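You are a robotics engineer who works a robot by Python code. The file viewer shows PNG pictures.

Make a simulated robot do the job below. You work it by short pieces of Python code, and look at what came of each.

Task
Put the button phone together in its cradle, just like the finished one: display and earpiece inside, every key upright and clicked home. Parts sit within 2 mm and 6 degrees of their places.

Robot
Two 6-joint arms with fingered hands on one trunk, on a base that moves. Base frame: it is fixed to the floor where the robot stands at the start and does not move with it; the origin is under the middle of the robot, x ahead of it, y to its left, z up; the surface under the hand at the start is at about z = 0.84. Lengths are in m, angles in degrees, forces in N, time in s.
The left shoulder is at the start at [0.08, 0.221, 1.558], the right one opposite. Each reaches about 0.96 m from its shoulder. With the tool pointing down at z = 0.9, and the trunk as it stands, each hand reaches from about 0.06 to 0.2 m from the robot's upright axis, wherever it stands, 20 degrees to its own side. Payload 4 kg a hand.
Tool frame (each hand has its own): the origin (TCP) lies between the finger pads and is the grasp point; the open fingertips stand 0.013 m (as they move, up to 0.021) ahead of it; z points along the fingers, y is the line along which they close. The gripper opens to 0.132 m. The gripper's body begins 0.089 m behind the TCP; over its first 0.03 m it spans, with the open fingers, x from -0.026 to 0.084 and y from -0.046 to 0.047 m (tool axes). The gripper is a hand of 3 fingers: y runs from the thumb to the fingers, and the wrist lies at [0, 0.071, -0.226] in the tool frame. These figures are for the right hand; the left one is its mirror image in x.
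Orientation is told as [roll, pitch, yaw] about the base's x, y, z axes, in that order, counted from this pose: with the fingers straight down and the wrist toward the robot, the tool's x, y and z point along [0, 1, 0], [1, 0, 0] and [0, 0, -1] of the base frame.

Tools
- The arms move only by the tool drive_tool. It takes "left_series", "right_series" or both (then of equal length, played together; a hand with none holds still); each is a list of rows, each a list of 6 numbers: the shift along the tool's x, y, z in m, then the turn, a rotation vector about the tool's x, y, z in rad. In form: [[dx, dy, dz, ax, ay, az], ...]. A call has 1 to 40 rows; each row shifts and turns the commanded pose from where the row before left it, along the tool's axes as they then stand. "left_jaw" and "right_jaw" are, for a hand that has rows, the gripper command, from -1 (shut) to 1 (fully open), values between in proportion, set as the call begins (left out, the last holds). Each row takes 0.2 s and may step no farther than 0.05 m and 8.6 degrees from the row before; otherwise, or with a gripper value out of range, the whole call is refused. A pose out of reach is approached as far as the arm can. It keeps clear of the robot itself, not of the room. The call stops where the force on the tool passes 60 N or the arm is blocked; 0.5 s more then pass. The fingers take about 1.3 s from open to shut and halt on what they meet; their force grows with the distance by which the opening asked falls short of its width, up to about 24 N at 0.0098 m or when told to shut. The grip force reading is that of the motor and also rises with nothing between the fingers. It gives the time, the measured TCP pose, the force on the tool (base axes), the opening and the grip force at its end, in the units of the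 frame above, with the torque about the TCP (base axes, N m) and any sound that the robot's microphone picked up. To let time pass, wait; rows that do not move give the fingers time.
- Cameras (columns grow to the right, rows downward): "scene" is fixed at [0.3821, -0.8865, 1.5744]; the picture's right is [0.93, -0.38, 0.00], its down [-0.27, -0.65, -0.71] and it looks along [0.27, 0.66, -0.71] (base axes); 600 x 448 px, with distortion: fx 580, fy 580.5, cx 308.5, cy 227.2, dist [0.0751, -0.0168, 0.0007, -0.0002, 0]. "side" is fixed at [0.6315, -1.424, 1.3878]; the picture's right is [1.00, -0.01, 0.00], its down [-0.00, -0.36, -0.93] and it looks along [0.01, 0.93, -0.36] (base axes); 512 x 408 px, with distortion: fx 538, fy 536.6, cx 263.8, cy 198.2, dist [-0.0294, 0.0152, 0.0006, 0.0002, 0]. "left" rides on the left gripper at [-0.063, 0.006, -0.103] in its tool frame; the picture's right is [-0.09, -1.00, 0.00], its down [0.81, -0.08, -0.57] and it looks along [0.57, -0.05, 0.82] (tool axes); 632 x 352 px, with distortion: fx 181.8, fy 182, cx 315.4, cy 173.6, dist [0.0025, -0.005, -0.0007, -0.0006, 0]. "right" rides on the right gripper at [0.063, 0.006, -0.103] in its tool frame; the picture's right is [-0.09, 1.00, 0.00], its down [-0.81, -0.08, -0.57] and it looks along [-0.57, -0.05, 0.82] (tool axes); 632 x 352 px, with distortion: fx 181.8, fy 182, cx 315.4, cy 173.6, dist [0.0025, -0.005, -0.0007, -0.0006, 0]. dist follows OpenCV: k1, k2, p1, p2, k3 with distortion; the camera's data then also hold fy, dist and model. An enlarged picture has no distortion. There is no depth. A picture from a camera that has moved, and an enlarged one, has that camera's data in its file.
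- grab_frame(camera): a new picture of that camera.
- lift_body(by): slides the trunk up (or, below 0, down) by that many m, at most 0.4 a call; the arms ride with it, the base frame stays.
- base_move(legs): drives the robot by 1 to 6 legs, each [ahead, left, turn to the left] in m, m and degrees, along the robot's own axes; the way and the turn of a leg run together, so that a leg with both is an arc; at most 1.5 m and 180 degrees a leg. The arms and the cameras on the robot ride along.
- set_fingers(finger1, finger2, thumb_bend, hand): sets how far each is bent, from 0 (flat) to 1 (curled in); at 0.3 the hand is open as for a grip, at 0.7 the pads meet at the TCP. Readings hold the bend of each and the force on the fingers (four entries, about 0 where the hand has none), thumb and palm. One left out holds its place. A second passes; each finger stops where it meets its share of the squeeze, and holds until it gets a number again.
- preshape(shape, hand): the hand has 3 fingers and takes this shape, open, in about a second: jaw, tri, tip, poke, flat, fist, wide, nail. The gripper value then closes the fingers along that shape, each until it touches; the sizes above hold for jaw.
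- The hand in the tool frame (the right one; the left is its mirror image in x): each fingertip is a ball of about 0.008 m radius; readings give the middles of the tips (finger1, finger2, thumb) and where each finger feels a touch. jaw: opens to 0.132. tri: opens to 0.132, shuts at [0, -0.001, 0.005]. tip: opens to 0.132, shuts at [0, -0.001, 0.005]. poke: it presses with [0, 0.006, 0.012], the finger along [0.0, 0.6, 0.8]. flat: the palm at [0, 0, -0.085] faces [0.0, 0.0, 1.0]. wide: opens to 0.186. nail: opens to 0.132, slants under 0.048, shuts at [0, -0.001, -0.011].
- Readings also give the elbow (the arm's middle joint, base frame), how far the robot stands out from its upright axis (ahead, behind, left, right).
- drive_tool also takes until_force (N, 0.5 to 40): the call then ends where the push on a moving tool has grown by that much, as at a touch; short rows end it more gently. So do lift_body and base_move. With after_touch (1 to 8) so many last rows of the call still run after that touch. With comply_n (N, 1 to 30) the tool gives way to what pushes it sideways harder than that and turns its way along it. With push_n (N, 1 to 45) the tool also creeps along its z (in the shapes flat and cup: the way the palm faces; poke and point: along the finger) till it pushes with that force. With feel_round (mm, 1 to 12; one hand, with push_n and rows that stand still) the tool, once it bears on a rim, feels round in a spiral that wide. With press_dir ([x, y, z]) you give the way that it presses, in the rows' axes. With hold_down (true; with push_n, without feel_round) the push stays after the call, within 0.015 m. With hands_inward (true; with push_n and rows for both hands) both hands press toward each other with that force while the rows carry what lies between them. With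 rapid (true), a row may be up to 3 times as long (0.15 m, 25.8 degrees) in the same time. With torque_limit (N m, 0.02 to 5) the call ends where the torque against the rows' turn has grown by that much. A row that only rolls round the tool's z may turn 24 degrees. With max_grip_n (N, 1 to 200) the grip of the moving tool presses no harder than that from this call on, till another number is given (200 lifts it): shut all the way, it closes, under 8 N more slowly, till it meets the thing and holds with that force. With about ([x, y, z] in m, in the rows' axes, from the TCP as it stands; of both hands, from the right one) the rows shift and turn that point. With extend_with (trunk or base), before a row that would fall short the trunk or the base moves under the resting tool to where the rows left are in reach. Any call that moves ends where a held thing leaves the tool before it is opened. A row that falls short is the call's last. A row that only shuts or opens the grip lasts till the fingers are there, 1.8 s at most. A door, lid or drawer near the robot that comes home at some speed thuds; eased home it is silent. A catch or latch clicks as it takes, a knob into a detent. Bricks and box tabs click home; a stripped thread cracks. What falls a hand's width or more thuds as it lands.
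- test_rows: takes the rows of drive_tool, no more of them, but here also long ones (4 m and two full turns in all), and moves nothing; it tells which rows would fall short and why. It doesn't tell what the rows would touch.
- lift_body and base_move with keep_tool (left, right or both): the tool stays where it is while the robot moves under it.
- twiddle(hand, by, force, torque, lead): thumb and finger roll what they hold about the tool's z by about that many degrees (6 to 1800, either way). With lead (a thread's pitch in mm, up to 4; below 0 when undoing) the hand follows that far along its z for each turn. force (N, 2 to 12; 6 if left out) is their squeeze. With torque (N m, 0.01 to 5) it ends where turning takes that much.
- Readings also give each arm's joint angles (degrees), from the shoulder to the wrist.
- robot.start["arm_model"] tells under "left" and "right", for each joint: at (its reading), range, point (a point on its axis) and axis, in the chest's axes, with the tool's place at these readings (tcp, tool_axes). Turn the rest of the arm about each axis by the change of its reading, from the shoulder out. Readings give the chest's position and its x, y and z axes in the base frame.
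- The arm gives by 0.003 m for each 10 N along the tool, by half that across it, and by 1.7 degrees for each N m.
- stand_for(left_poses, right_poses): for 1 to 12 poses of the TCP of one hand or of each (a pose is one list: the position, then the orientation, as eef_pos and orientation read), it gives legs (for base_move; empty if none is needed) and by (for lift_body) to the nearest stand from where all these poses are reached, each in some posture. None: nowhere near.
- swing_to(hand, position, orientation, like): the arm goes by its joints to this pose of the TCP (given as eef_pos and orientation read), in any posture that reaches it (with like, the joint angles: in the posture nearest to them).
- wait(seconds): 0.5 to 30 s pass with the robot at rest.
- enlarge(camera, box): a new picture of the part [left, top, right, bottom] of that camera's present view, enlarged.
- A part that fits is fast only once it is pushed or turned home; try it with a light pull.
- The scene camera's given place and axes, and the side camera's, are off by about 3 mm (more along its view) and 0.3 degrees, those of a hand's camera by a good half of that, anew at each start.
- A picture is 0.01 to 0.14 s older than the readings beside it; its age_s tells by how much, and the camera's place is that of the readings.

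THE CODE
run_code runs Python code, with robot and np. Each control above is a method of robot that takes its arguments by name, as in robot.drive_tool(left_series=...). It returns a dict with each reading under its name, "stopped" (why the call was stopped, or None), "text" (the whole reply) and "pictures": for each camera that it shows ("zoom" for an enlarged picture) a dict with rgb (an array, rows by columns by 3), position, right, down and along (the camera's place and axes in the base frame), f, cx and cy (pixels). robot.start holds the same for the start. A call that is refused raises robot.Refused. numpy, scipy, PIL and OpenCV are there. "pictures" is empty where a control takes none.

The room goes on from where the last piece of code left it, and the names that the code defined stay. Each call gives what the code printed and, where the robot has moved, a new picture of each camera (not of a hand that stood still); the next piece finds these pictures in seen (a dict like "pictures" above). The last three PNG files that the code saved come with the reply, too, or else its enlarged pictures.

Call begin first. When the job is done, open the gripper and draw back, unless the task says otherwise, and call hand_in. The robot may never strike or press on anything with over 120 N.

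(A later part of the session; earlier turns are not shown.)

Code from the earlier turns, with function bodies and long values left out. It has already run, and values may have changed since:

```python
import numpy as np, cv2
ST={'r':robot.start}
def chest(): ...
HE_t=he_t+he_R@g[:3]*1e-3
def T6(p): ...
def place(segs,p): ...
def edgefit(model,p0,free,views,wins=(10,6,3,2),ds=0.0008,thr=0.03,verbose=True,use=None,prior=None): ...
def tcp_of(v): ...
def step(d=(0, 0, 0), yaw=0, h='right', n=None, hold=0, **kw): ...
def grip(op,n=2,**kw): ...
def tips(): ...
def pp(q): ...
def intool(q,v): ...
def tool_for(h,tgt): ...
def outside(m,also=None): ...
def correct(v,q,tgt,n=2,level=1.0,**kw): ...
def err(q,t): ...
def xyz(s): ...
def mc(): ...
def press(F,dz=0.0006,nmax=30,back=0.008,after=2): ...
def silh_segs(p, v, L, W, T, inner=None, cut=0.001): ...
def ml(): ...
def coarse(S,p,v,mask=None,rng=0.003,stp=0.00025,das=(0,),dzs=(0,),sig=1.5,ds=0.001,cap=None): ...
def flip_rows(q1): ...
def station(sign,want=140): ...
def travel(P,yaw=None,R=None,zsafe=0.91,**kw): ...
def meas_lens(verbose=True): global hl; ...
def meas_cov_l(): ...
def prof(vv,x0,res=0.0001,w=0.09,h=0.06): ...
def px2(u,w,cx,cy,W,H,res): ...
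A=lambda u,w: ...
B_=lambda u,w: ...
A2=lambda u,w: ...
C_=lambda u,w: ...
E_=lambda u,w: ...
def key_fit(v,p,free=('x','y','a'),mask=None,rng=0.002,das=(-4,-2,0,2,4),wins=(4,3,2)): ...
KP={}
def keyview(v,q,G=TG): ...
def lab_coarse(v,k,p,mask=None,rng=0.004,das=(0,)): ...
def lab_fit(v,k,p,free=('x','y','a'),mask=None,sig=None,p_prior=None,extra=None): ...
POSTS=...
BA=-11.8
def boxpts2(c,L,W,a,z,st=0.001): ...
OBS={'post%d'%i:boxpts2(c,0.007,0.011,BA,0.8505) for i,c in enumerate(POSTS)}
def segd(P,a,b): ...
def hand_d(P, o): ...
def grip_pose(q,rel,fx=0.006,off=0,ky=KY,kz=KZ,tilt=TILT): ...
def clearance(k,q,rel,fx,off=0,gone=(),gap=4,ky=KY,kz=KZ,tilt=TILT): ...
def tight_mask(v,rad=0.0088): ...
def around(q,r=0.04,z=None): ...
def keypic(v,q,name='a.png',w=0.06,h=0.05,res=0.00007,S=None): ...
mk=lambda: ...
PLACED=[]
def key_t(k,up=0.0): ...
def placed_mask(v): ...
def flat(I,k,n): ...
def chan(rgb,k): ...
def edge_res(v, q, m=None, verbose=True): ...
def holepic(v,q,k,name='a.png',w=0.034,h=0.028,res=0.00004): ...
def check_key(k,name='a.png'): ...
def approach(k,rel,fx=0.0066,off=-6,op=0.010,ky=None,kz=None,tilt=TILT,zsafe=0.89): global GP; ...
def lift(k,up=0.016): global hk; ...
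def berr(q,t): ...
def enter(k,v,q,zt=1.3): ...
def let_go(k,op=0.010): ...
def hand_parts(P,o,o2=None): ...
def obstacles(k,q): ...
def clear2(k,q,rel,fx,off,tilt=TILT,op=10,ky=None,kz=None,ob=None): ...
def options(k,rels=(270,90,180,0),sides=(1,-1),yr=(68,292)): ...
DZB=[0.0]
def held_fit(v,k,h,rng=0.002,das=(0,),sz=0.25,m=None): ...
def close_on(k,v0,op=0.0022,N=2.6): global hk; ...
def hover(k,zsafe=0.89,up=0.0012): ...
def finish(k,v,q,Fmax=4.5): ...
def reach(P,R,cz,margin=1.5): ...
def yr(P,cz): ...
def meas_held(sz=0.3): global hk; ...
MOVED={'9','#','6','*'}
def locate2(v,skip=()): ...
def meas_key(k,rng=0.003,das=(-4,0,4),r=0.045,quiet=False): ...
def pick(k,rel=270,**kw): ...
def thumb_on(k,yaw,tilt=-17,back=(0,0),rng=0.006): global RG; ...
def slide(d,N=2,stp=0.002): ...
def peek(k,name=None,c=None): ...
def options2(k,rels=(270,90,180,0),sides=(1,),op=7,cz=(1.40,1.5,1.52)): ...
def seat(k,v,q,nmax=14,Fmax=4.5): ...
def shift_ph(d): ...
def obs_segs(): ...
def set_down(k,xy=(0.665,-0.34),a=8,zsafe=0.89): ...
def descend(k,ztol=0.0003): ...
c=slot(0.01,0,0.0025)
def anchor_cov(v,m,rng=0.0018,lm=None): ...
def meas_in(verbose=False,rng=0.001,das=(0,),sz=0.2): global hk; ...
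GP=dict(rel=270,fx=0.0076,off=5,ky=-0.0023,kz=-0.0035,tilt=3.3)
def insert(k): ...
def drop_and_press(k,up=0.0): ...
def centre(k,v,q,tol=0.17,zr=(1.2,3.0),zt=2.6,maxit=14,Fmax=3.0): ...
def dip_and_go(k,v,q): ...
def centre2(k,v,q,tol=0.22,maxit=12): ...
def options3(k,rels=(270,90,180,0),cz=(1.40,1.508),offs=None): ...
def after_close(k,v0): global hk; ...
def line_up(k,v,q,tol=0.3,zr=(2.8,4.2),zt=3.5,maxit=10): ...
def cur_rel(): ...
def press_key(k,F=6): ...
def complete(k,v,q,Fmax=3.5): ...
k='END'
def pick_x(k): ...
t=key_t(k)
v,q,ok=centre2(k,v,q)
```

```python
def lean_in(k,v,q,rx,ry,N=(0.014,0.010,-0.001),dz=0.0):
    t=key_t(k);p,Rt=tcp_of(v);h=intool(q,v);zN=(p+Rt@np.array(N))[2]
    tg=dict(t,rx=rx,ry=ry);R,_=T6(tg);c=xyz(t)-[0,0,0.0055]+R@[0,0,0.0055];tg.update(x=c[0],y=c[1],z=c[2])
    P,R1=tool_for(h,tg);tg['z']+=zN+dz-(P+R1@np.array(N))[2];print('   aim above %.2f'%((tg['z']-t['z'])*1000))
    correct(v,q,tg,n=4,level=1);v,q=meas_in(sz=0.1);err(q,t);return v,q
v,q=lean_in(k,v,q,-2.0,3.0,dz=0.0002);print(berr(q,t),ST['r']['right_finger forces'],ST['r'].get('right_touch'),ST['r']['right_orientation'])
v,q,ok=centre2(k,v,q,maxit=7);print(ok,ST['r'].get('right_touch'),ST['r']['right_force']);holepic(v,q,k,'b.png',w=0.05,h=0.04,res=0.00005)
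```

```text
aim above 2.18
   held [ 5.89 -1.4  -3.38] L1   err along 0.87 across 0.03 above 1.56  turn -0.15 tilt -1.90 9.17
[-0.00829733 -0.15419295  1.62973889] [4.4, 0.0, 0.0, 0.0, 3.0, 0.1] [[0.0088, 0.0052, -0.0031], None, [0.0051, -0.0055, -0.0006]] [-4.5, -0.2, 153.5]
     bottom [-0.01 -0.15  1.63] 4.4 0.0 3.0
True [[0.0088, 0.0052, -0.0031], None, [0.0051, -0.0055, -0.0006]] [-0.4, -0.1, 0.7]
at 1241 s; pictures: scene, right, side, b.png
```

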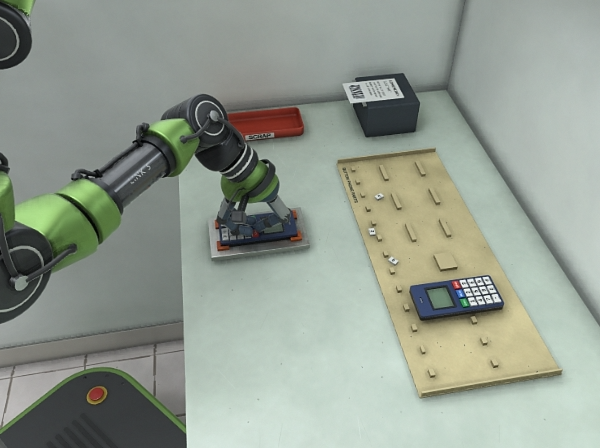

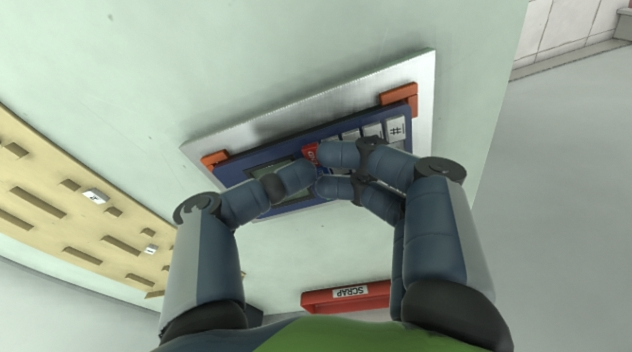

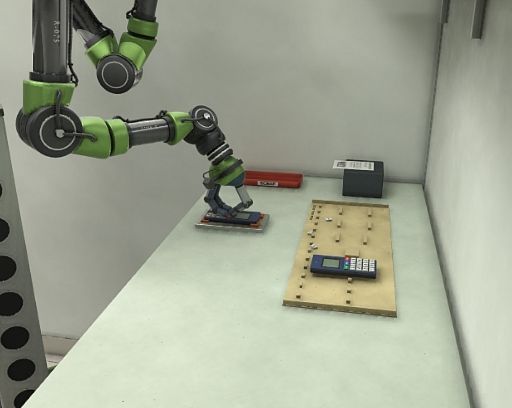

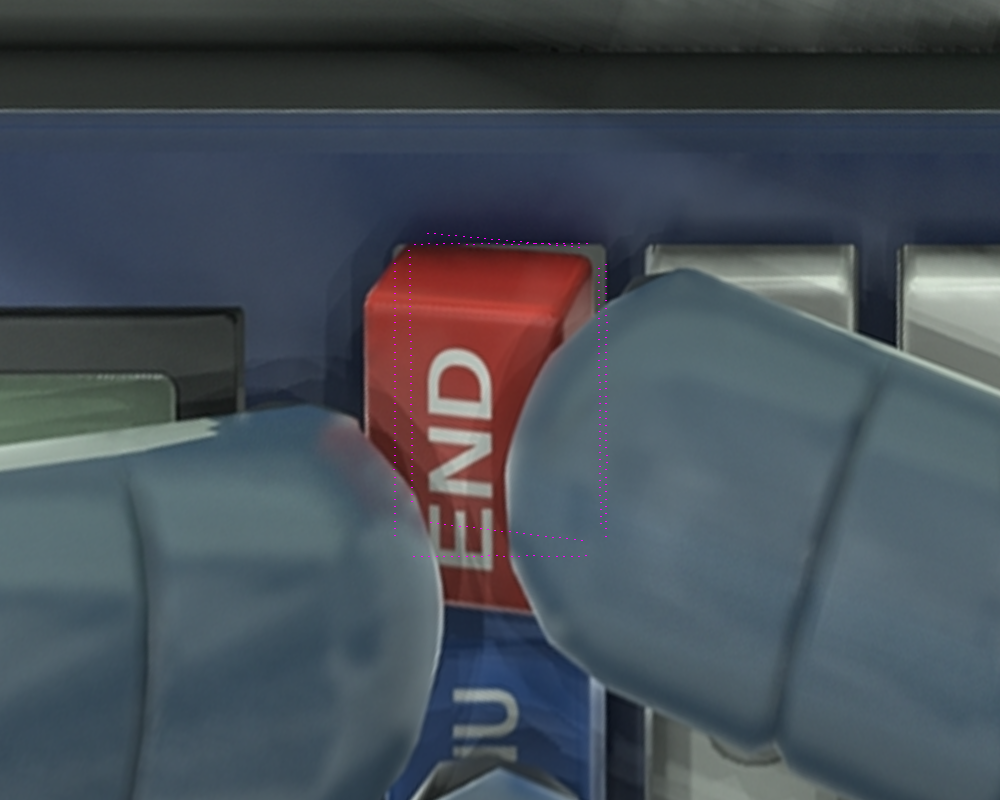

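```python
v,q,ok=drop_and_press(k);print(ok,PLACED)
```

```text
[]
check END ncc 0.98 seen 1.00
   err along 0.16 across -0.15 above 0.00  turn -0.04 tilt 0.00 0.00
   err along 0.20 across -0.04 above -0.21  turn -0.01 tilt 0.18 -0.12
   servo 0 [ -0.06  -0.37 -15.58] [-0.08  0.3   0.16]
   servo 1 [0.65 0.48 0.1 ] [ 0.2  -0.46 -0.25]
   servo 2 [ 2.09 -0.36 -0.52] [-0.07  0.13  0.24]
   servo 3 [-1.69  0.36  1.01] [-0.05  0.12  0.26]
   servo 4 [-0.7   0.15 -0.68] [-0.05  0.24  0.3 ]
[(891.0, -0.1, ''), (888.8, -0.2, ''), (889.5, -0.1, ''), (889.5, -0.3, ''), (887.0, -0.1, ''), (887.5, -0.6, ''), (887.2, 0.5, ''), (887.2, 2.1, ''), (886.4, 3.1, ['heard: snap']), (886.8, 4.7, '')] [None, None, [-0.0001, -0.0329, 0.0138]]
check END ncc 0.98 seen 1.00
   err along -0.03 across 0.05 above 0.00  turn -0.07 tilt 0.00 0.00
   err along -0.02 across 0.08 above -0.08  turn -0.08 tilt -0.07 0.14
True ['9', '#', '6', '*', '7', '4', 'CALL', '3', '1', '5', 'MENU', 'END']
at 1266 s; pictures: scene, right, side, b.png, a.png
```

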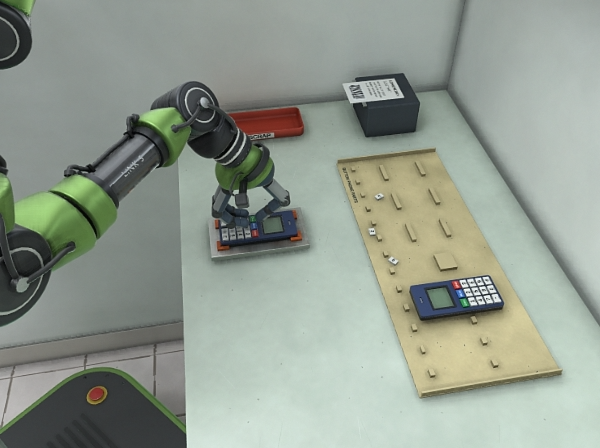

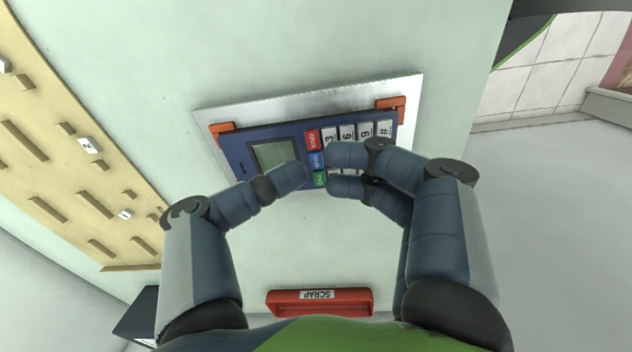

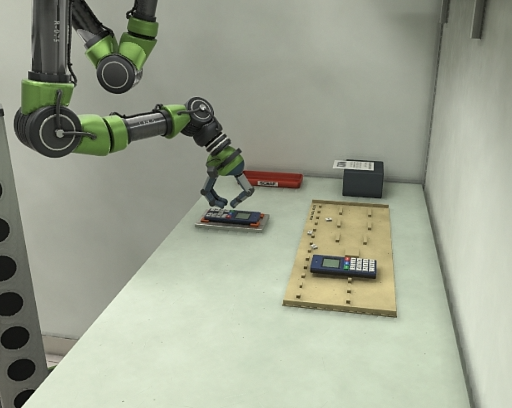

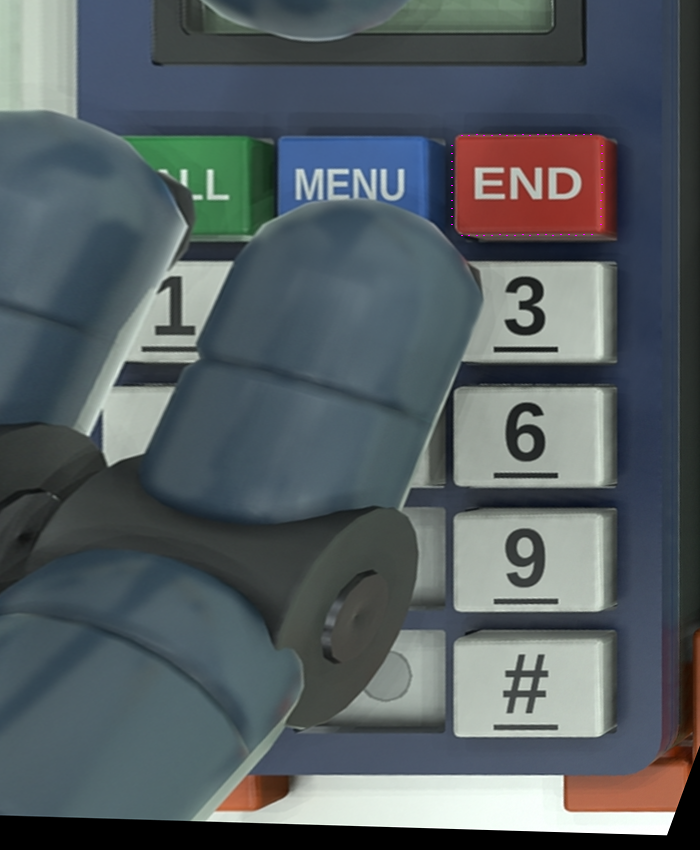

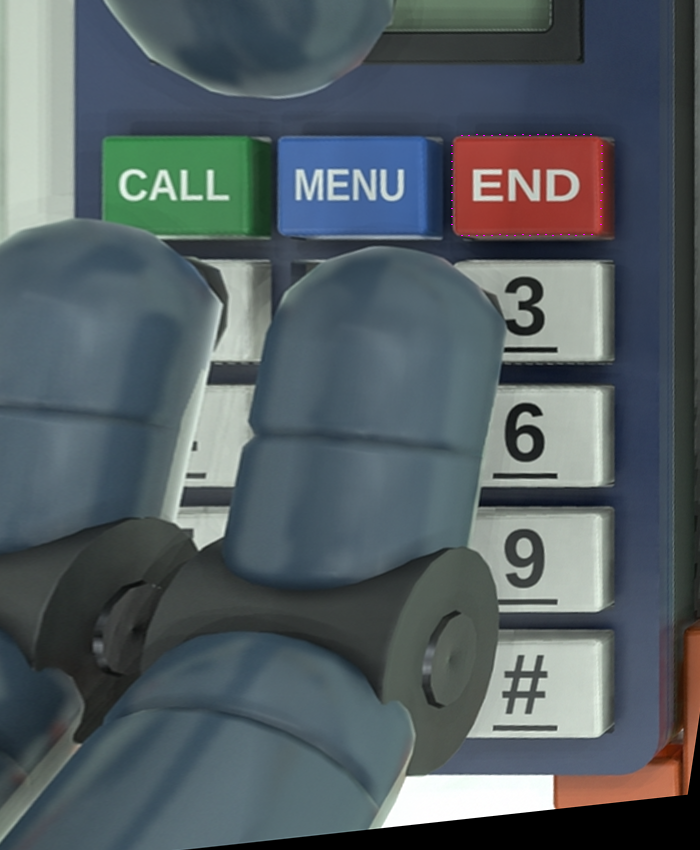

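```python
k='2';v=approach(k,180,fx=0.0064,off=-11,op=0.0055,ky=-0.0014,kz=-0.00365)
v,q=pick_x(k)
v,q=hover(k,up=0.0016);t=key_t(k);v,q,ok=line_up(k,v,q,zr=(3.0,4.3),zt=3.7)
print(ok,berr(q,t),ST['r']['right_finger forces'],ST['r'].get('right_touch'),ST['r']['right_orientation']);holepic(v,q,k,'b.png',w=0.05,h=0.04,res=0.00005)
```

```text
key 2 ncc 0.99 seen 0.95 res 0.034 xy 752.41 -266.56 a -16.9 in tool [ 5.55 -0.44 20.21] map 1 label dz 0.99
   [map 1 dz 0.86]   servo 0 [  0.49   0.74 -19.36] [0.01 0.19 0.13]
   [map 1 dz 0.12]   servo 1 [-0.17 -0.17 -0.53] [-0.01  0.13  0.15]
   [map 1 dz 0.50]   servo 0 [-0.14 -0.13 -5.12] [-0.02  0.13  0.15]
   [map 1 dz 0.47]   servo 1 [-0.63 -0.59  0.34] [-0.07  0.29  0.18]
   [map 1 dz 0.16]   servo 2 [ 0.8  -0.43  0.33] [-0.23 -0.23  0.12]
   [map 1 dz 0.94]   servo 3 [0.24 1.08 0.29] [ 0.43 -0.15  0.11]
   [map 1 dz 0.59]   servo 4 [-0.53 -0.39 -0.63] [-0.07  0.1   0.15]
   [map 1 dz -0.14]   servo 5 [ 0.45 -0.08  0.46] [-0.08  0.06  0.14]
   [map 1 dz 0.21]   servo 6 [ 0.12 -0.32  0.25] [-0.09  0.07  0.15]
   forces [0.0, 0.0, 0.0, 0.1, 0.1, 0.0] None
closed [2.2, 0.5, 0.0, 0.1, 2.5, 0.1] [[0.0068, 0.0029, -0.0032], [-0.0159, 0.0013, -0.0043], [0.0049, -0.0068, -0.0012]] [-0.25, 0.19, 0.41] [[0.0077, -0.0103], [0.0063, -0.0108], [-0.0089, -0.0119]]
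   ncc 0.97 x=752.54 y=-266.78 z=849.00 a=-16.25 rx=-0.26 ry=-1.48 n=0.38 med=0.02 [ 6.75 -1.89 -3.69] label depth bias -0.94
lifted 0.0001 [2.1, 0.1, 0.0, 0.0, 2.2, 0.0] [[0.0065, 0.0034, -0.0029], None, [0.0048, -0.0067, -0.0022]] []
   in hand [ 6.77 -1.85 -3.78] x=754.21 y=-267.69 z=864.87 a=-16.36 rx=-1.17 ry=-1.70 n=0.38 med=0.02
   held [ 6.96 -1.71 -4.25] L6 ncc 0.96 res 0.027 cover 407 0.23 [0.02 0.04 0.02 0.05]
   err along -0.82 across 1.06 above 15.05  turn -0.95 tilt -0.39 -0.00
   held [ 6.99 -1.71 -4.27] L5   err along 0.20 across -0.67 above 6.49  turn 0.04 tilt 0.05 0.05
   held [ 7.05 -1.69 -4.36] L5   err along 0.20 across -0.15 above 3.36  turn -0.06 tilt -0.18 0.02
True [ 0.2012457  -0.16360937  3.3615909 ] [2.1, 0.0, 0.1, 0.0, 2.1, 0.0] [[0.007, 0.0024, -0.0035], None, [0.0048, -0.0079, -0.002]] [-1.1, 0.5, 157.4]
at 1286 s; pictures: scene, right, side, a.png, b.png
```

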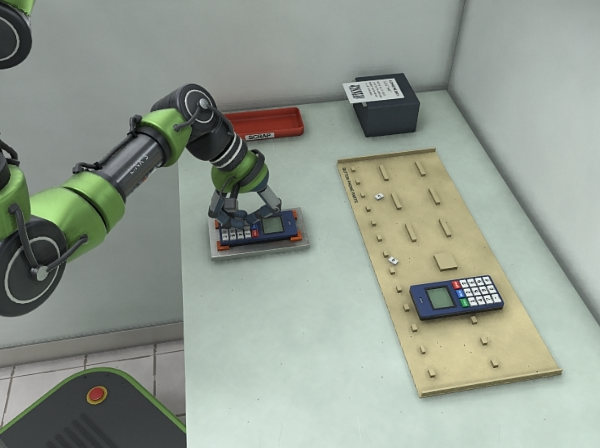

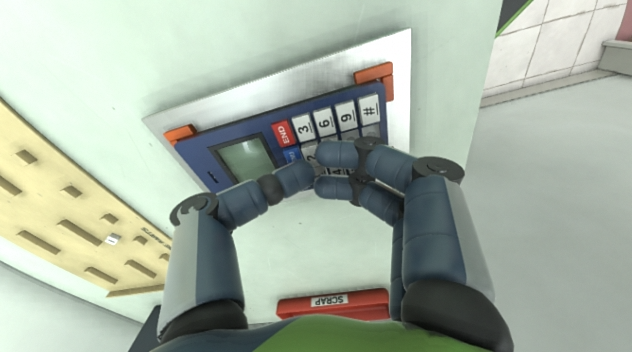

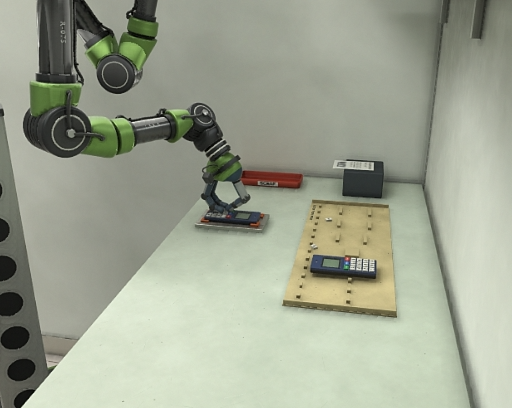

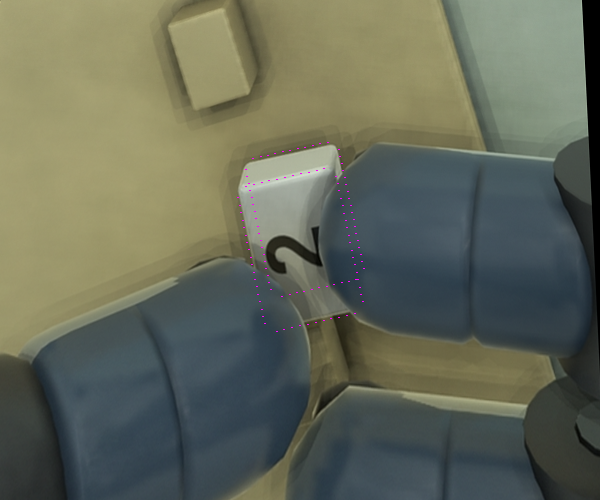

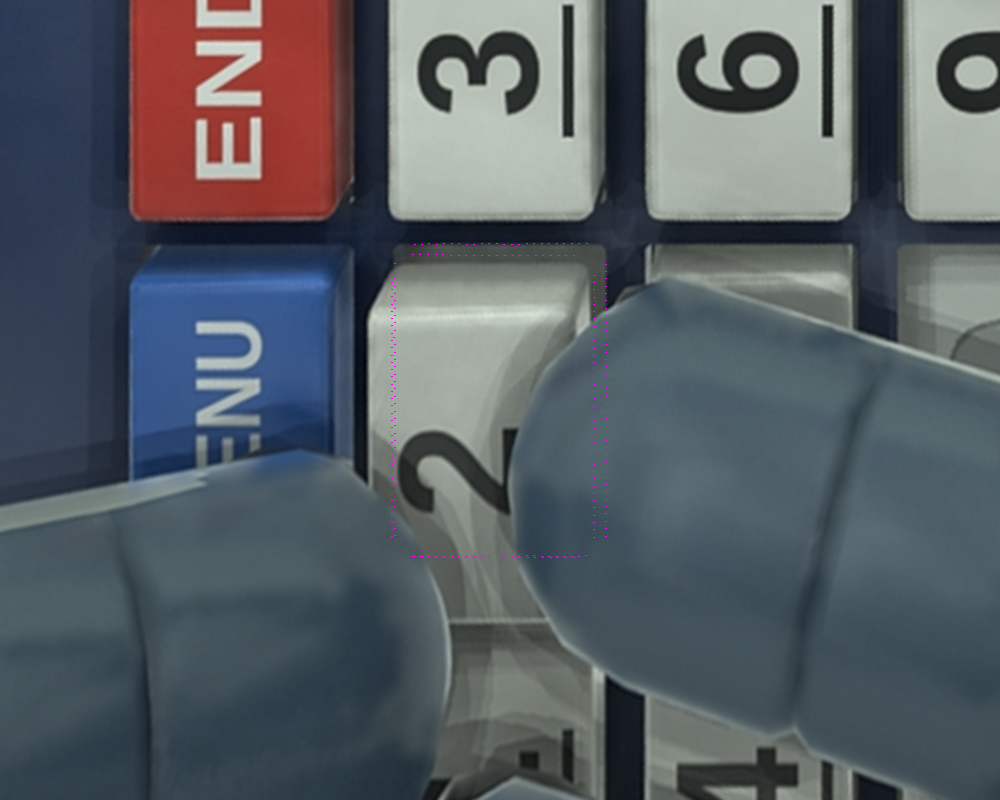

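```python
LOCK=[None];held_fit0=held_fit
def held_fit(v,k,h,rng=0.002,das=(0,),sz=0.25,m=None):
    if LOCK[0] is None: return held_fit0(v,k,h,rng,das,sz,m)
    c=HE_t;X=c+(h[0]-c)*(LOCK[0]-c[2])/(h[0][2]-c[2]);return held_fit0(v,k,(X,h[1]),rng,das,0.0,m)
LOCK[0]=-0.0037
v,q=meas_in(True);err(q,t);print(berr(q,t))
v,q,ok=line_up(k,v,q,tol=0.35,zr=(2.6,4.0),zt=3.3);print(ok,berr(q,t),ST['r']['right_finger forces'])
if ok:
    v,q=enter(k,v,q,zt=1.8);print(ST['r'].get('right_touch'))
    v,q,ok=centre2(k,v,q,maxit=8);print(ok,ST['r'].get('right_touch'),ST['r']['right_force'])
holepic(v,q,k,'b.png',w=0.05,h=0.04,res=0.00005)
```

```text
held [ 6.68 -1.76 -3.7 ] L5 ncc 0.95 res 0.028 cover 333 0.22 [0.05 0.01 0.1  0.04]
   err along 0.35 across 0.21 above 2.71  turn 0.27 tilt 0.38 -0.31
[0.37740641 0.24685565 2.70810964]
   held [ 6.68 -1.76 -3.7 ] L5   err along 0.37 across 0.27 above 2.63  turn 0.26 tilt 0.40 -0.33
   held [ 6.68 -1.76 -3.7 ] L5   err along -0.64 across -0.22 above 3.84  turn 0.25 tilt 0.33 -0.32
   held [ 6.68 -1.76 -3.7 ] L5   err along 0.06 across 0.08 above 3.43  turn -0.29 tilt 0.46 -0.21
True [0.07721979 0.12210327 3.42755189] [2.1, 0.0, 0.0, 0.1, 2.2, 0.0]
   held [ 6.65 -1.76 -3.7 ] L5   err along 0.10 across 0.12 above 1.93  turn -0.24 tilt 0.29 -0.24
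    [-0.3, -0.6, 0.1] [2.9, 0.0, 0.0, 0.0, 2.8, 0.1] []
[[0.0065, 0.0036, -0.0034], None, [0.0044, -0.0069, -0.0015]]
     bottom [0.12 0.15 1.93] 2.9 0.0 2.8
True [[0.0065, 0.0036, -0.0034], None, [0.0044, -0.0069, -0.0015]] [-0.3, -0.6, 0.1]
at 1288 s; pictures: scene, side, b.png
```

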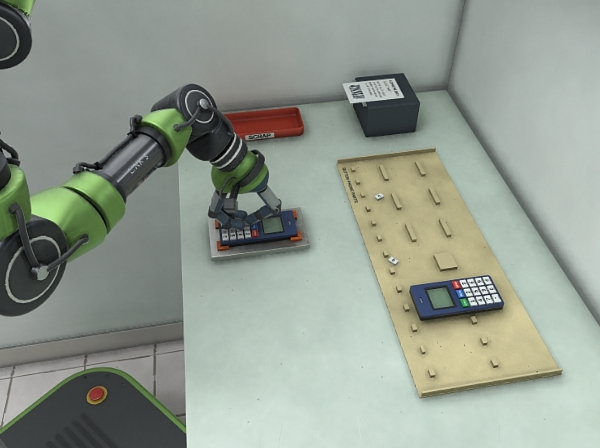

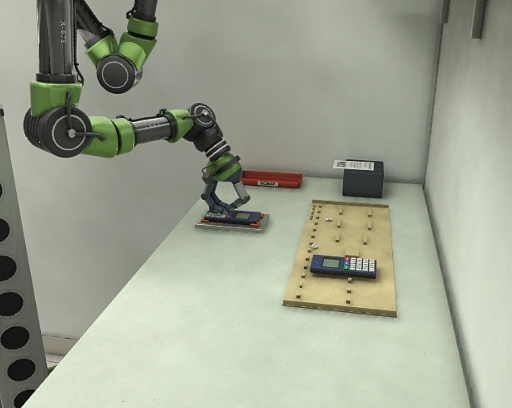

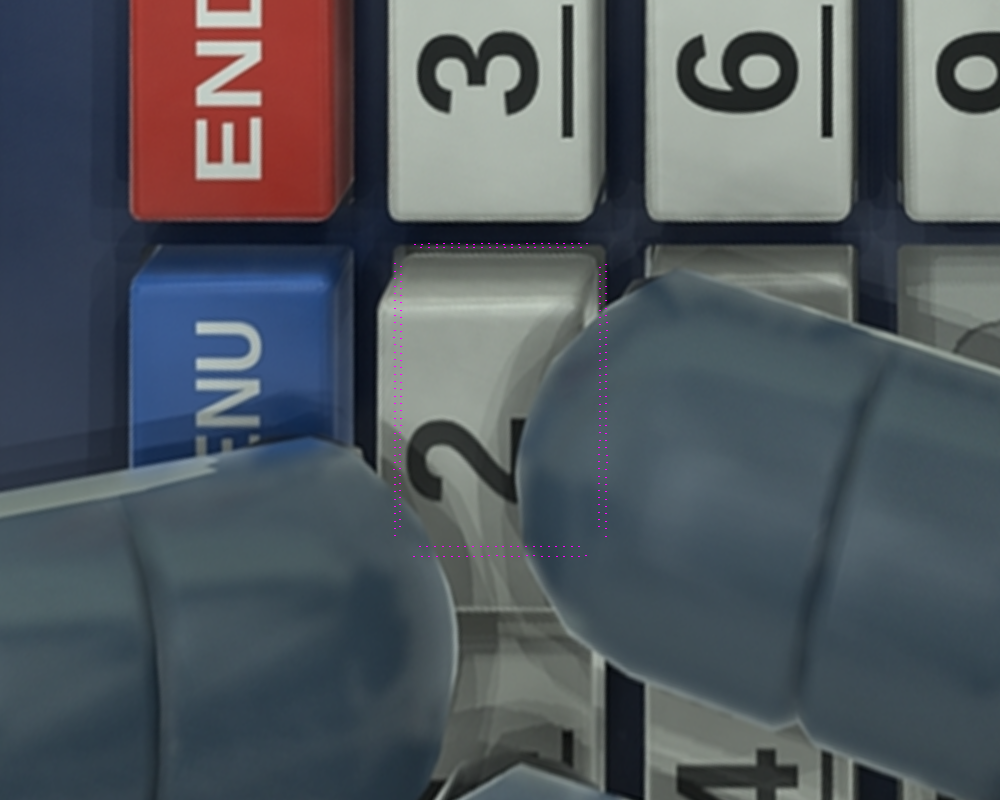

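```python
v,q,ok=drop_and_press(k);print(ok,PLACED);LOCK[0]=None
options3('8',cz=(1.40,1.508,1.525))
```

```text
[]
check 2 ncc 0.99 seen 1.00
   err along -0.07 across 0.21 above 0.00  turn -0.64 tilt 0.00 0.00
   err along -0.11 across 0.10 above 0.22  turn -0.60 tilt -0.06 0.17
   servo 0 [ -0.49  -0.74 -17.12] [-0.3   0.32  0.14]
   servo 1 [-0.15  0.38 -0.41] [0.13 0.12 0.15]
[(890.2, -0.4, ''), (889.0, -0.2, ''), (888.5, 0.0, ''), (889.6, 0.2, ''), (887.8, 0.1, ''), (888.0, -0.5, ''), (887.7, 1.0, ''), (888.1, 2.7, ['heard: snap']), (887.8, 3.6, '')] [None, None, [-0.0024, -0.0319, 0.0152]]
check 2 ncc 1.00 seen 1.00
   err along 0.00 across -0.03 above 0.00  turn -0.36 tilt 0.00 0.00
   err along -0.03 across -0.16 above 0.29  turn -0.35 tilt -0.24 0.09
True ['9', '#', '6', '*', '7', '4', 'CALL', '3', '1', '5', 'MENU', 'END', '2']
8
   rel 270 yaw 125 fx 0.0066 off 10 [(-0.1, 'post5', 'f1'), (1.2, 'post4', 'f2')] [1.4, 1.508, 1.525]
   rel 270 yaw 121 fx 0.0055 off 6 [(-0.2, 'post5', 'f1'), (1.3, 'post4', 'f2')] [1.4, 1.508, 1.525]
   rel 90 yaw 309 fx 0.0055 off 14 [(-1.0, 'post6', 'f2'), (2.4, 'post5', 'th')] [1.508, 1.525]
   rel 90 yaw 309 fx 0.0066 off 14 [(-1.5, 'post6', 'f2'), (3.4, 'post5', 'th')] [1.508, 1.525]
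   rel 180 yaw 30 fx 0.0066 off 5 [(-0.0, 'post6', 'th'), (2.1, 'post5', 'f1')] [1.525]
   rel 180 yaw 30 fx 0.0077 off 5 [(-0.0, 'post6', 'th'), (2.9, 'post5', 'f1')] [1.525]
   rel 0 yaw 190 fx 0.0077 off -15 [(0.1, 'post5', 'f2'), (0.2, 'post6', 'f1')] [1.508, 1.525]
   rel 0 yaw 190 fx 0.0066 off -15 [(-0.5, 'post6', 'f1'), (-0.2, 'post5', 'f2')] [1.508, 1.525]
at 1311 s; pictures: scene, right, side, b.png, a.png
```

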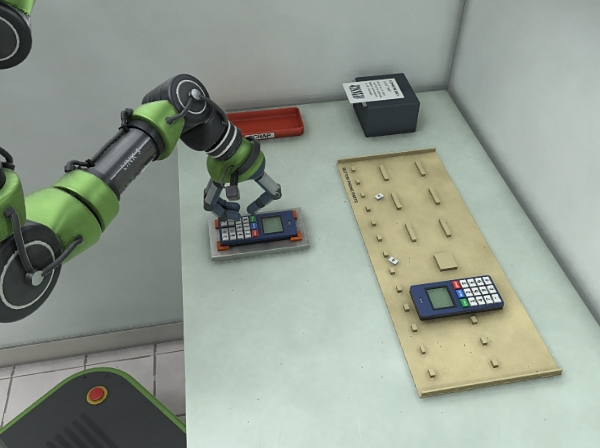

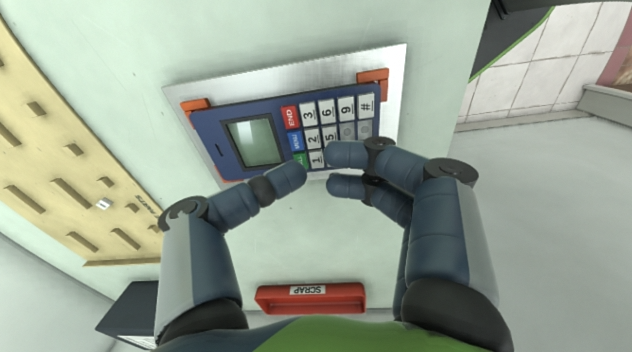

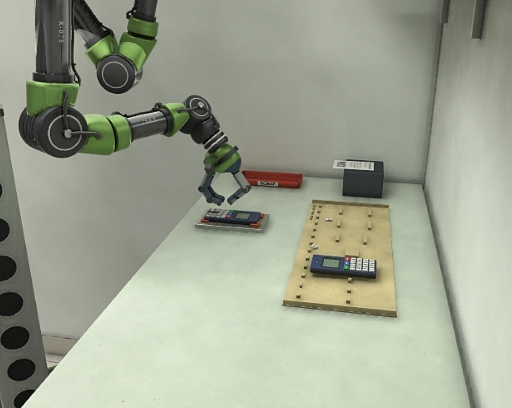

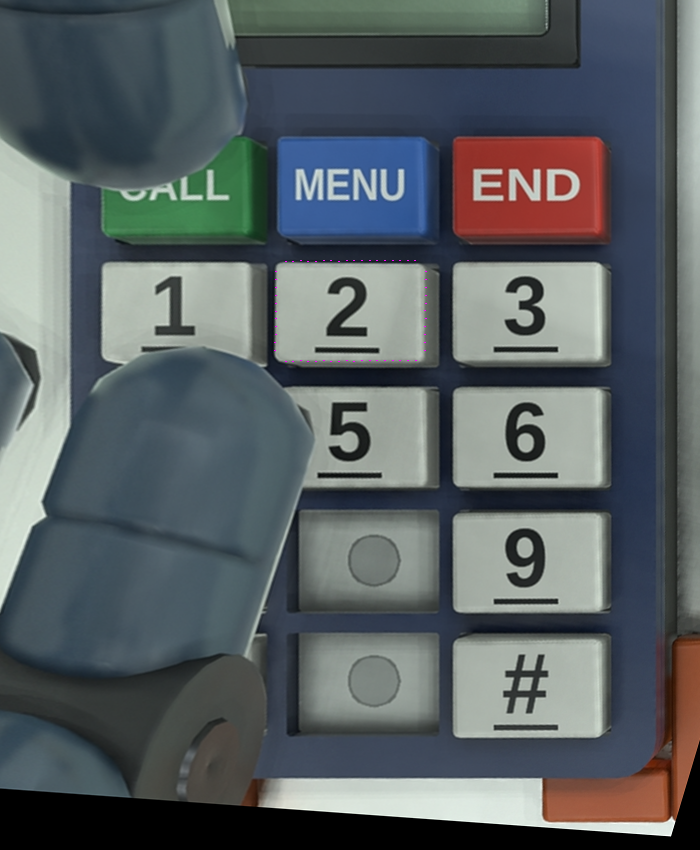

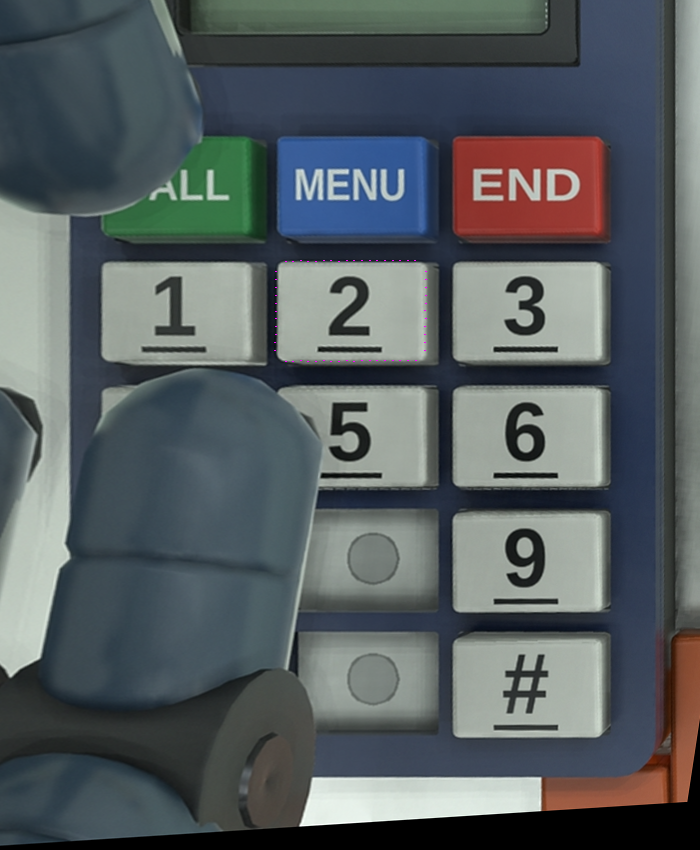

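```python
k='8';ob=obstacles(k,KP[k]);res=[]
for off in (-2,2,6):
    for fx in (0.0045,0.0052,0.006):
        for ky in (-0.0016,-0.0006):
            for tilt in (1.5,2.4):
                c=clear2(k,KP[k],270,fx,off,tilt,op=8,ky=ky,kz=-0.0036,ob=ob);res.append((c[0][0],off,fx,ky,tilt,c))
for r_ in sorted(res)[::-1][:14]: print(r_)
```

```text
(0.3, 6, 0.0052, -0.0006, 1.5, [(0.3, 'post5', 'f1'), (2.3, 'post4', 'f2')])
(0.2, 6, 0.0052, -0.0016, 1.5, [(0.2, 'post5', 'f1'), (1.9, 'post4', 'f2')])
(0.1, 6, 0.0052, -0.0006, 2.4, [(0.1, 'post5', 'f1'), (1.7, 'post4', 'f2')])
(-0.0, 6, 0.0052, -0.0016, 2.4, [(-0.0, 'post5', 'f1'), (1.3, 'post4', 'f2')])
(0.0, 6, 0.0045, -0.0006, 1.5, [(0.0, 'post5', 'f2'), (2.5, 'post4', 'f2')])
(-0.0, 2, 0.0045, -0.0006, 1.5, [(-0.0, 'post5', 'f1'), (2.2, 'post4', 'f2')])
(-0.2, 6, 0.006, -0.0006, 1.5, [(-0.2, 'post5', 'f1'), (2.0, 'post4', 'f2')])
(-0.2, 6, 0.0045, -0.0006, 2.4, [(-0.2, 'post5', 'f2'), (2.0, 'post4', 'f2')])
(-0.2, 6, 0.0045, -0.0016, 1.5, [(-0.2, 'post5', 'f2'), (2.1, 'post4', 'f2')])
(-0.2, 2, 0.0045, -0.0006, 2.4, [(-0.2, 'post5', 'f1'), (1.7, 'post4', 'f2')])
(-0.2, 2, 0.0045, -0.0016, 1.5, [(-0.2, 'post5', 'f1'), (1.8, 'post4', 'f2')])
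(-0.4, 6, 0.006, -0.0006, 2.4, [(-0.4, 'post5', 'f1'), (1.4, 'post4', 'f2')])
(-0.4, 6, 0.006, -0.0016, 1.5, [(-0.4, 'post5', 'f1'), (1.6, 'post4', 'f2')])
(-0.4, 6, 0.0045, -0.0016, 2.4, [(-0.4, 'post5', 'f2'), (1.5, 'post4', 'f2')])
at 1311 s; pictures: none, as the robot has not moved
```

```python
v=approach(k,270,fx=0.0052,off=6,op=0.0085,ky=-0.001,kz=-0.0037,tilt=1.8)
v=descend(k);keypic(v,v['q'],'c.png',res=0.0001);v,q,ok=close_on(k,v);MOVED.add(k)
if not ok: keypic(v,q);raise RuntimeError('grip doubtful')
v,q=lift(k);keypic(v,q,'a.png',res=0.0001);assert q['ncc']>0.8
DZB[0]+=0.0002
v,q=hover(k,up=0.0015);t=key_t(k);v,q,ok=line_up(k,v,q,zr=(3.0,4.3),zt=3.7)
print(ok,berr(q,t),ST['r']['right_finger forces'],ST['r'].get('right_touch'),ST['r']['right_orientation']);holepic(v,q,k,'b.png',w=0.05,h=0.04,res=0.00005)
```

```text
key 8 ncc 1.00 seen 0.97 res 0.016 xy 755.53 -340.81 a -154.8 in tool [ 5.07  1.29 22.17] map 1 label dz 0.07
   [map 1 dz 0.07]   servo 0 [ -0.74   1.25 -21.41] [ 0.2  -0.21 -0.01]
   [map 1 dz 0.53]   servo 1 [-0.07 -0.32 -0.09] [ 0.26 -0.17 -0.01]
   [map 1 dz 0.54]   servo 0 [-0.07 -0.32 -4.58] [ 0.26 -0.17 -0.01]
   [map 1 dz -0.57]   servo 1 [-0.79  0.25 -0.25] [-0.08  0.47  0.01]
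   [map 1 dz 0.54]   servo 2 [-0.15 -0.35  0.08] [-0.34 -0.07  0.08]
   forces [2.4, 0.0, 0.0, 0.0, 0.1, 0.0] [[0.0081, 0.0056, -0.0036], None, None]
closed 0.0015 [1.2, 0.0, 0.0, 0.1, 2.3, 0.1] [[0.0098, 0.0071, -0.004], None, [0.0011, -0.0074, -0.0032]] [0.97, -0.66, 2.98] [[0.007, -0.0122], [0.0071, -0.0116], [-0.0097, -0.0118]]
   ncc 0.90 x=754.70 y=-339.37 z=849.00 a=-154.76 rx=0.99 ry=3.61 n=0.06 med=0.46 [ 5.47  0.46 -3.63] label depth bias 1.49
lifted 0.0 [0.1, 0.0, 0.0, 0.0, 0.0, 0.0] None []
   in hand [ 9.14 -3.34 -3.6 ] x=753.08 y=-345.04 z=863.83 a=-143.93 rx=-62.13 ry=26.56 n=0.41 med=0.81
Traceback (most recent call last):
  File "code206", line 4, in <module>
    v,q=lift(k);keypic(v,q,'a.png',res=0.0001);assert q['ncc']>0.8
                                                      ^^^^^^^^^^^^
AssertionError
at 1322 s; pictures: scene, right, side, c.png, a.png
```

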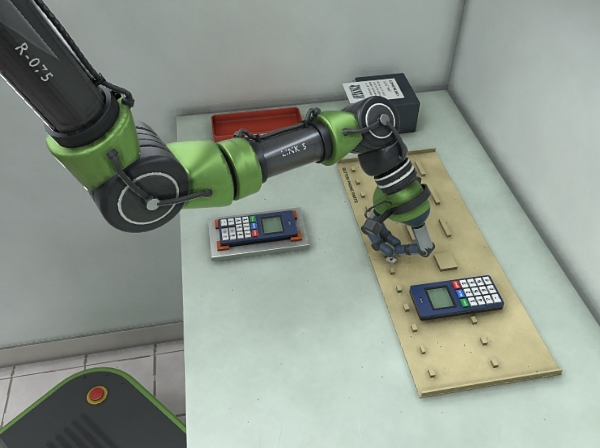

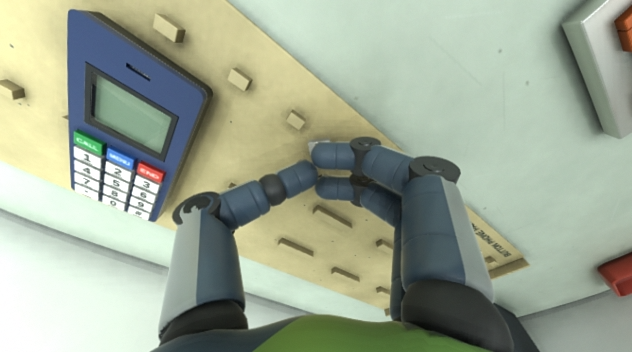

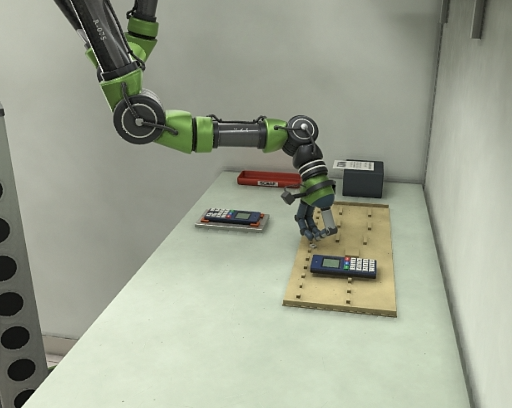

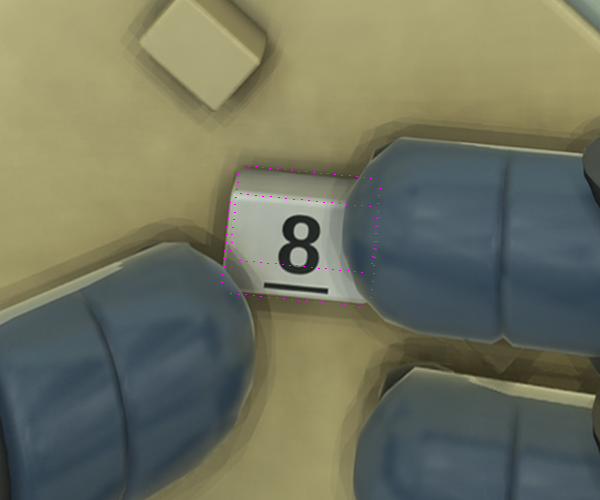

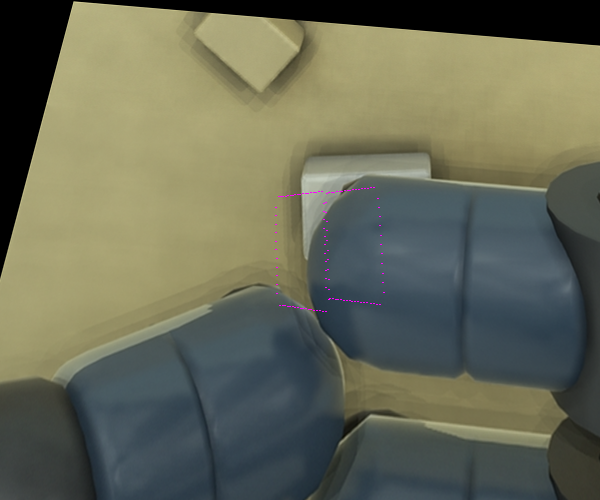

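```python
step([0,0,0.01],n=2);grip(0.012)
v=meas_key('8',0.010,range(-24,25,4));keypic(v,v['q'],S=obs_segs())
if not v.get('bad'): options3('8',cz=(1.40,1.508,1.525))
```

```text
key 8 ncc 0.99 seen 1.00 res 0.016 xy 753.26 -336.89 a -146.9 in tool [ 5.16  3.06 21.23] map 0 label dz -0.54
8
   rel 270 yaw 121 fx 0.0055 off -2 [(-0.4, 'post5', 'f1'), (0.4, 'post4', 'f2')] [1.4, 1.508, 1.525]
   rel 270 yaw 125 fx 0.0066 off 2 [(-0.6, 'post5', 'f1'), (0.4, 'post4', 'f2')] [1.4, 1.508, 1.525]
   rel 90 yaw 317 fx 0.0055 off 14 [(-1.0, 'post6', 'f2'), (2.5, 'post5', 'th')] [1.508, 1.525]
   rel 90 yaw 317 fx 0.0066 off 14 [(-1.3, 'post6', 'f2'), (3.3, 'post5', 'th')] [1.508, 1.525]
   rel 180 yaw 28 fx 0.0077 off -5 [(0.4, 'post6', 'th'), (0.5, 'post5', 'f1')] [1.525]
   rel 180 yaw 28 fx 0.0066 off -5 [(-0.0, 'post5', 'f1'), (1.0, 'post6', 'th')] [1.525]
   rel 0 yaw 193 fx 0.0055 off -20 [(0.7, 'post5', 'th'), (1.0, 'post6', 'f1')] [1.4, 1.508, 1.525]
   rel 0 yaw 193 fx 0.0066 off -20 [(0.4, 'post5', 'th'), (1.8, 'post6', 'f1')] [1.4, 1.508, 1.525]
at 1324 s; pictures: scene, right, side, a.png
```

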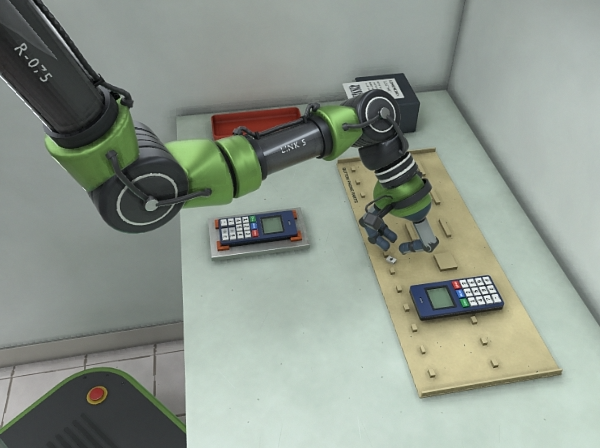

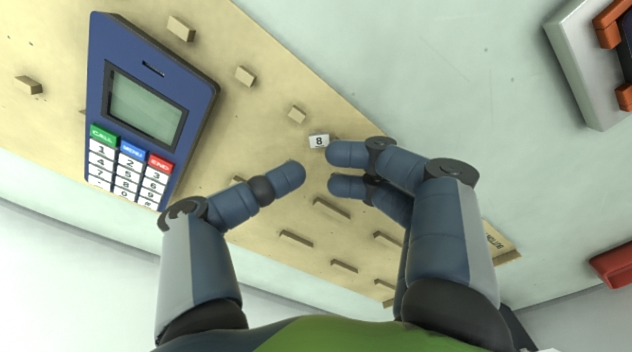

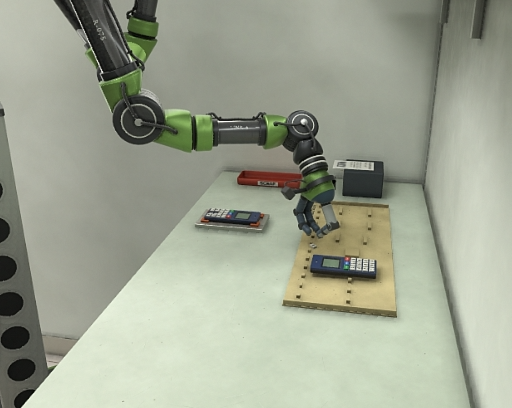

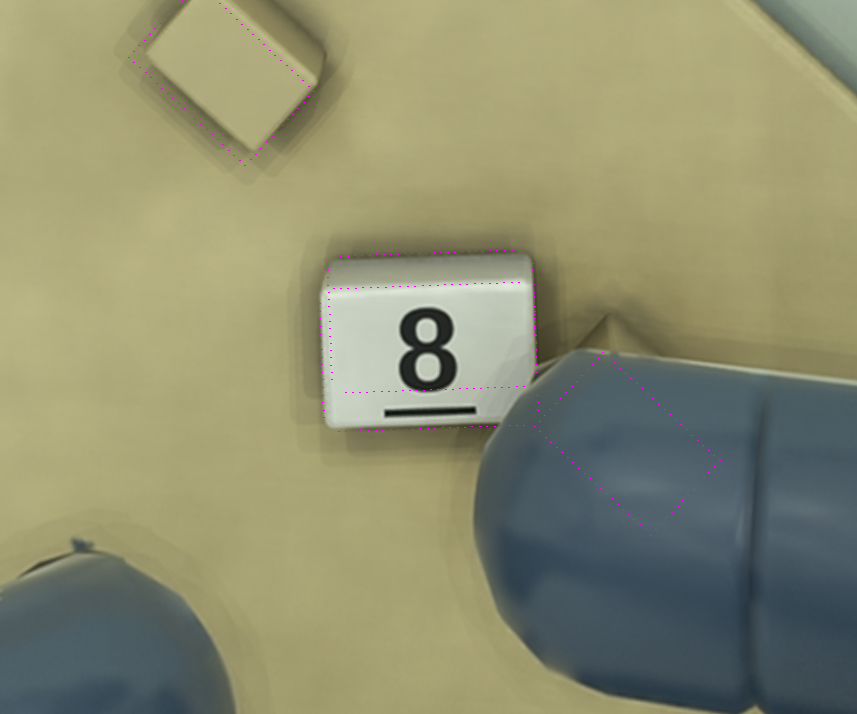

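```python
v=approach(k,0,fx=0.0058,off=-17,op=0.0055,ky=-0.0014,kz=-0.0037)
step([0,0,0.012],n=2);v=meas_key(k,0.004,(0,));m=tight_mask(v)
for i in (5,6):
    p0=dict(x=POSTS[i][0],y=POSTS[i][1],z=0.8505,a=BA,rx=0,ry=0);S=silh_segs(p0,v,0.007,0.011,0.007,cut=0.0008)
    p1=coarse(S,p0,v,m,0.002,stp=0.0002,sig=1.2,ds=0.0005);p1=edgefit(lambda w:place(S,w),p1,['x','y'],[v],wins=(4,3,2),use=outside(m),verbose=False,ds=0.0003)
    print(i,POSTS[i],pp(p1));POSTS[i]=np.array([p1['x'],p1['y']]);OBS['post%d'%i]=boxpts2(POSTS[i],0.007,0.011,BA,0.8505)
keypic(v,v['q'],S=obs_segs(),w=0.07,h=0.06,res=0.00008)
ob=obstacles(k,KP[k]);res=[]
for off in (-24,-20,-16,-12,-8):
    for fx in (0.0045,0.0055,0.0066,0.0077):
        for ky in (-0.0014,-0.0026):
            if reach(*grip_pose(KP[k],0,fx,off),chest()[0][2],2) is None: continue
            c=clear2(k,KP[k],0,fx,off,2.4,op=10.5,ky=ky,kz=-0.0037,ob=ob);res.append((c[0][0],off,fx,ky,c))
for r_ in sorted(res)[::-1][:8]: print(r_)
```

```text
key 8 ncc 0.99 seen 1.00 res 0.015 xy 753.7 -337.4 a -146.8 in tool [ 6.94 -1.72 21.39] map 1 label dz 0.18
   key 8 ncc 0.99 seen 1.00 res 0.012 xy 753.76 -337.4 a -146.8 in tool [ 6.95 -1.11 31.85] map 1 label dz -0.09
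5 [ 0.75068 -0.32236] x=750.48 y=-321.69 z=850.50 a=-11.80 rx=0.00 ry=0.00 n=62.00 med=0.62
6 [ 0.74327  -0.359575] x=743.15 y=-360.15 z=850.50 a=-11.80 rx=0.00 ry=0.00 n=98.00 med=0.47
(1.5, -24, 0.0055, -0.0014, [(1.5, 'post6', 'f1'), (1.6, 'post5', 'f2')])
(1.1, -24, 0.0055, -0.0026, [(1.1, 'post5', 'th'), (1.3, 'post6', 'f1')])
(1.0, -20, 0.0066, -0.0014, [(1.0, 'post5', 'th'), (1.6, 'post6', 'f1')])
(0.7, -20, 0.0077, -0.0014, [(0.7, 'post5', 'th'), (2.5, 'post6', 'f1')])
(0.7, -20, 0.0055, -0.0014, [(0.7, 'post6', 'f1'), (1.4, 'post5', 'th')])
(0.7, -24, 0.0045, -0.0014, [(0.7, 'post6', 'f1'), (1.3, 'post5', 'f2')])
(0.6, -16, 0.0066, -0.0014, [(0.6, 'post5', 'th'), (0.7, 'post6', 'f1')])
(0.5, -20, 0.0055, -0.0026, [(0.5, 'post6', 'f1'), (0.7, 'post5', 'th')])
at 1340 s; pictures: scene, right, side, a.png
```

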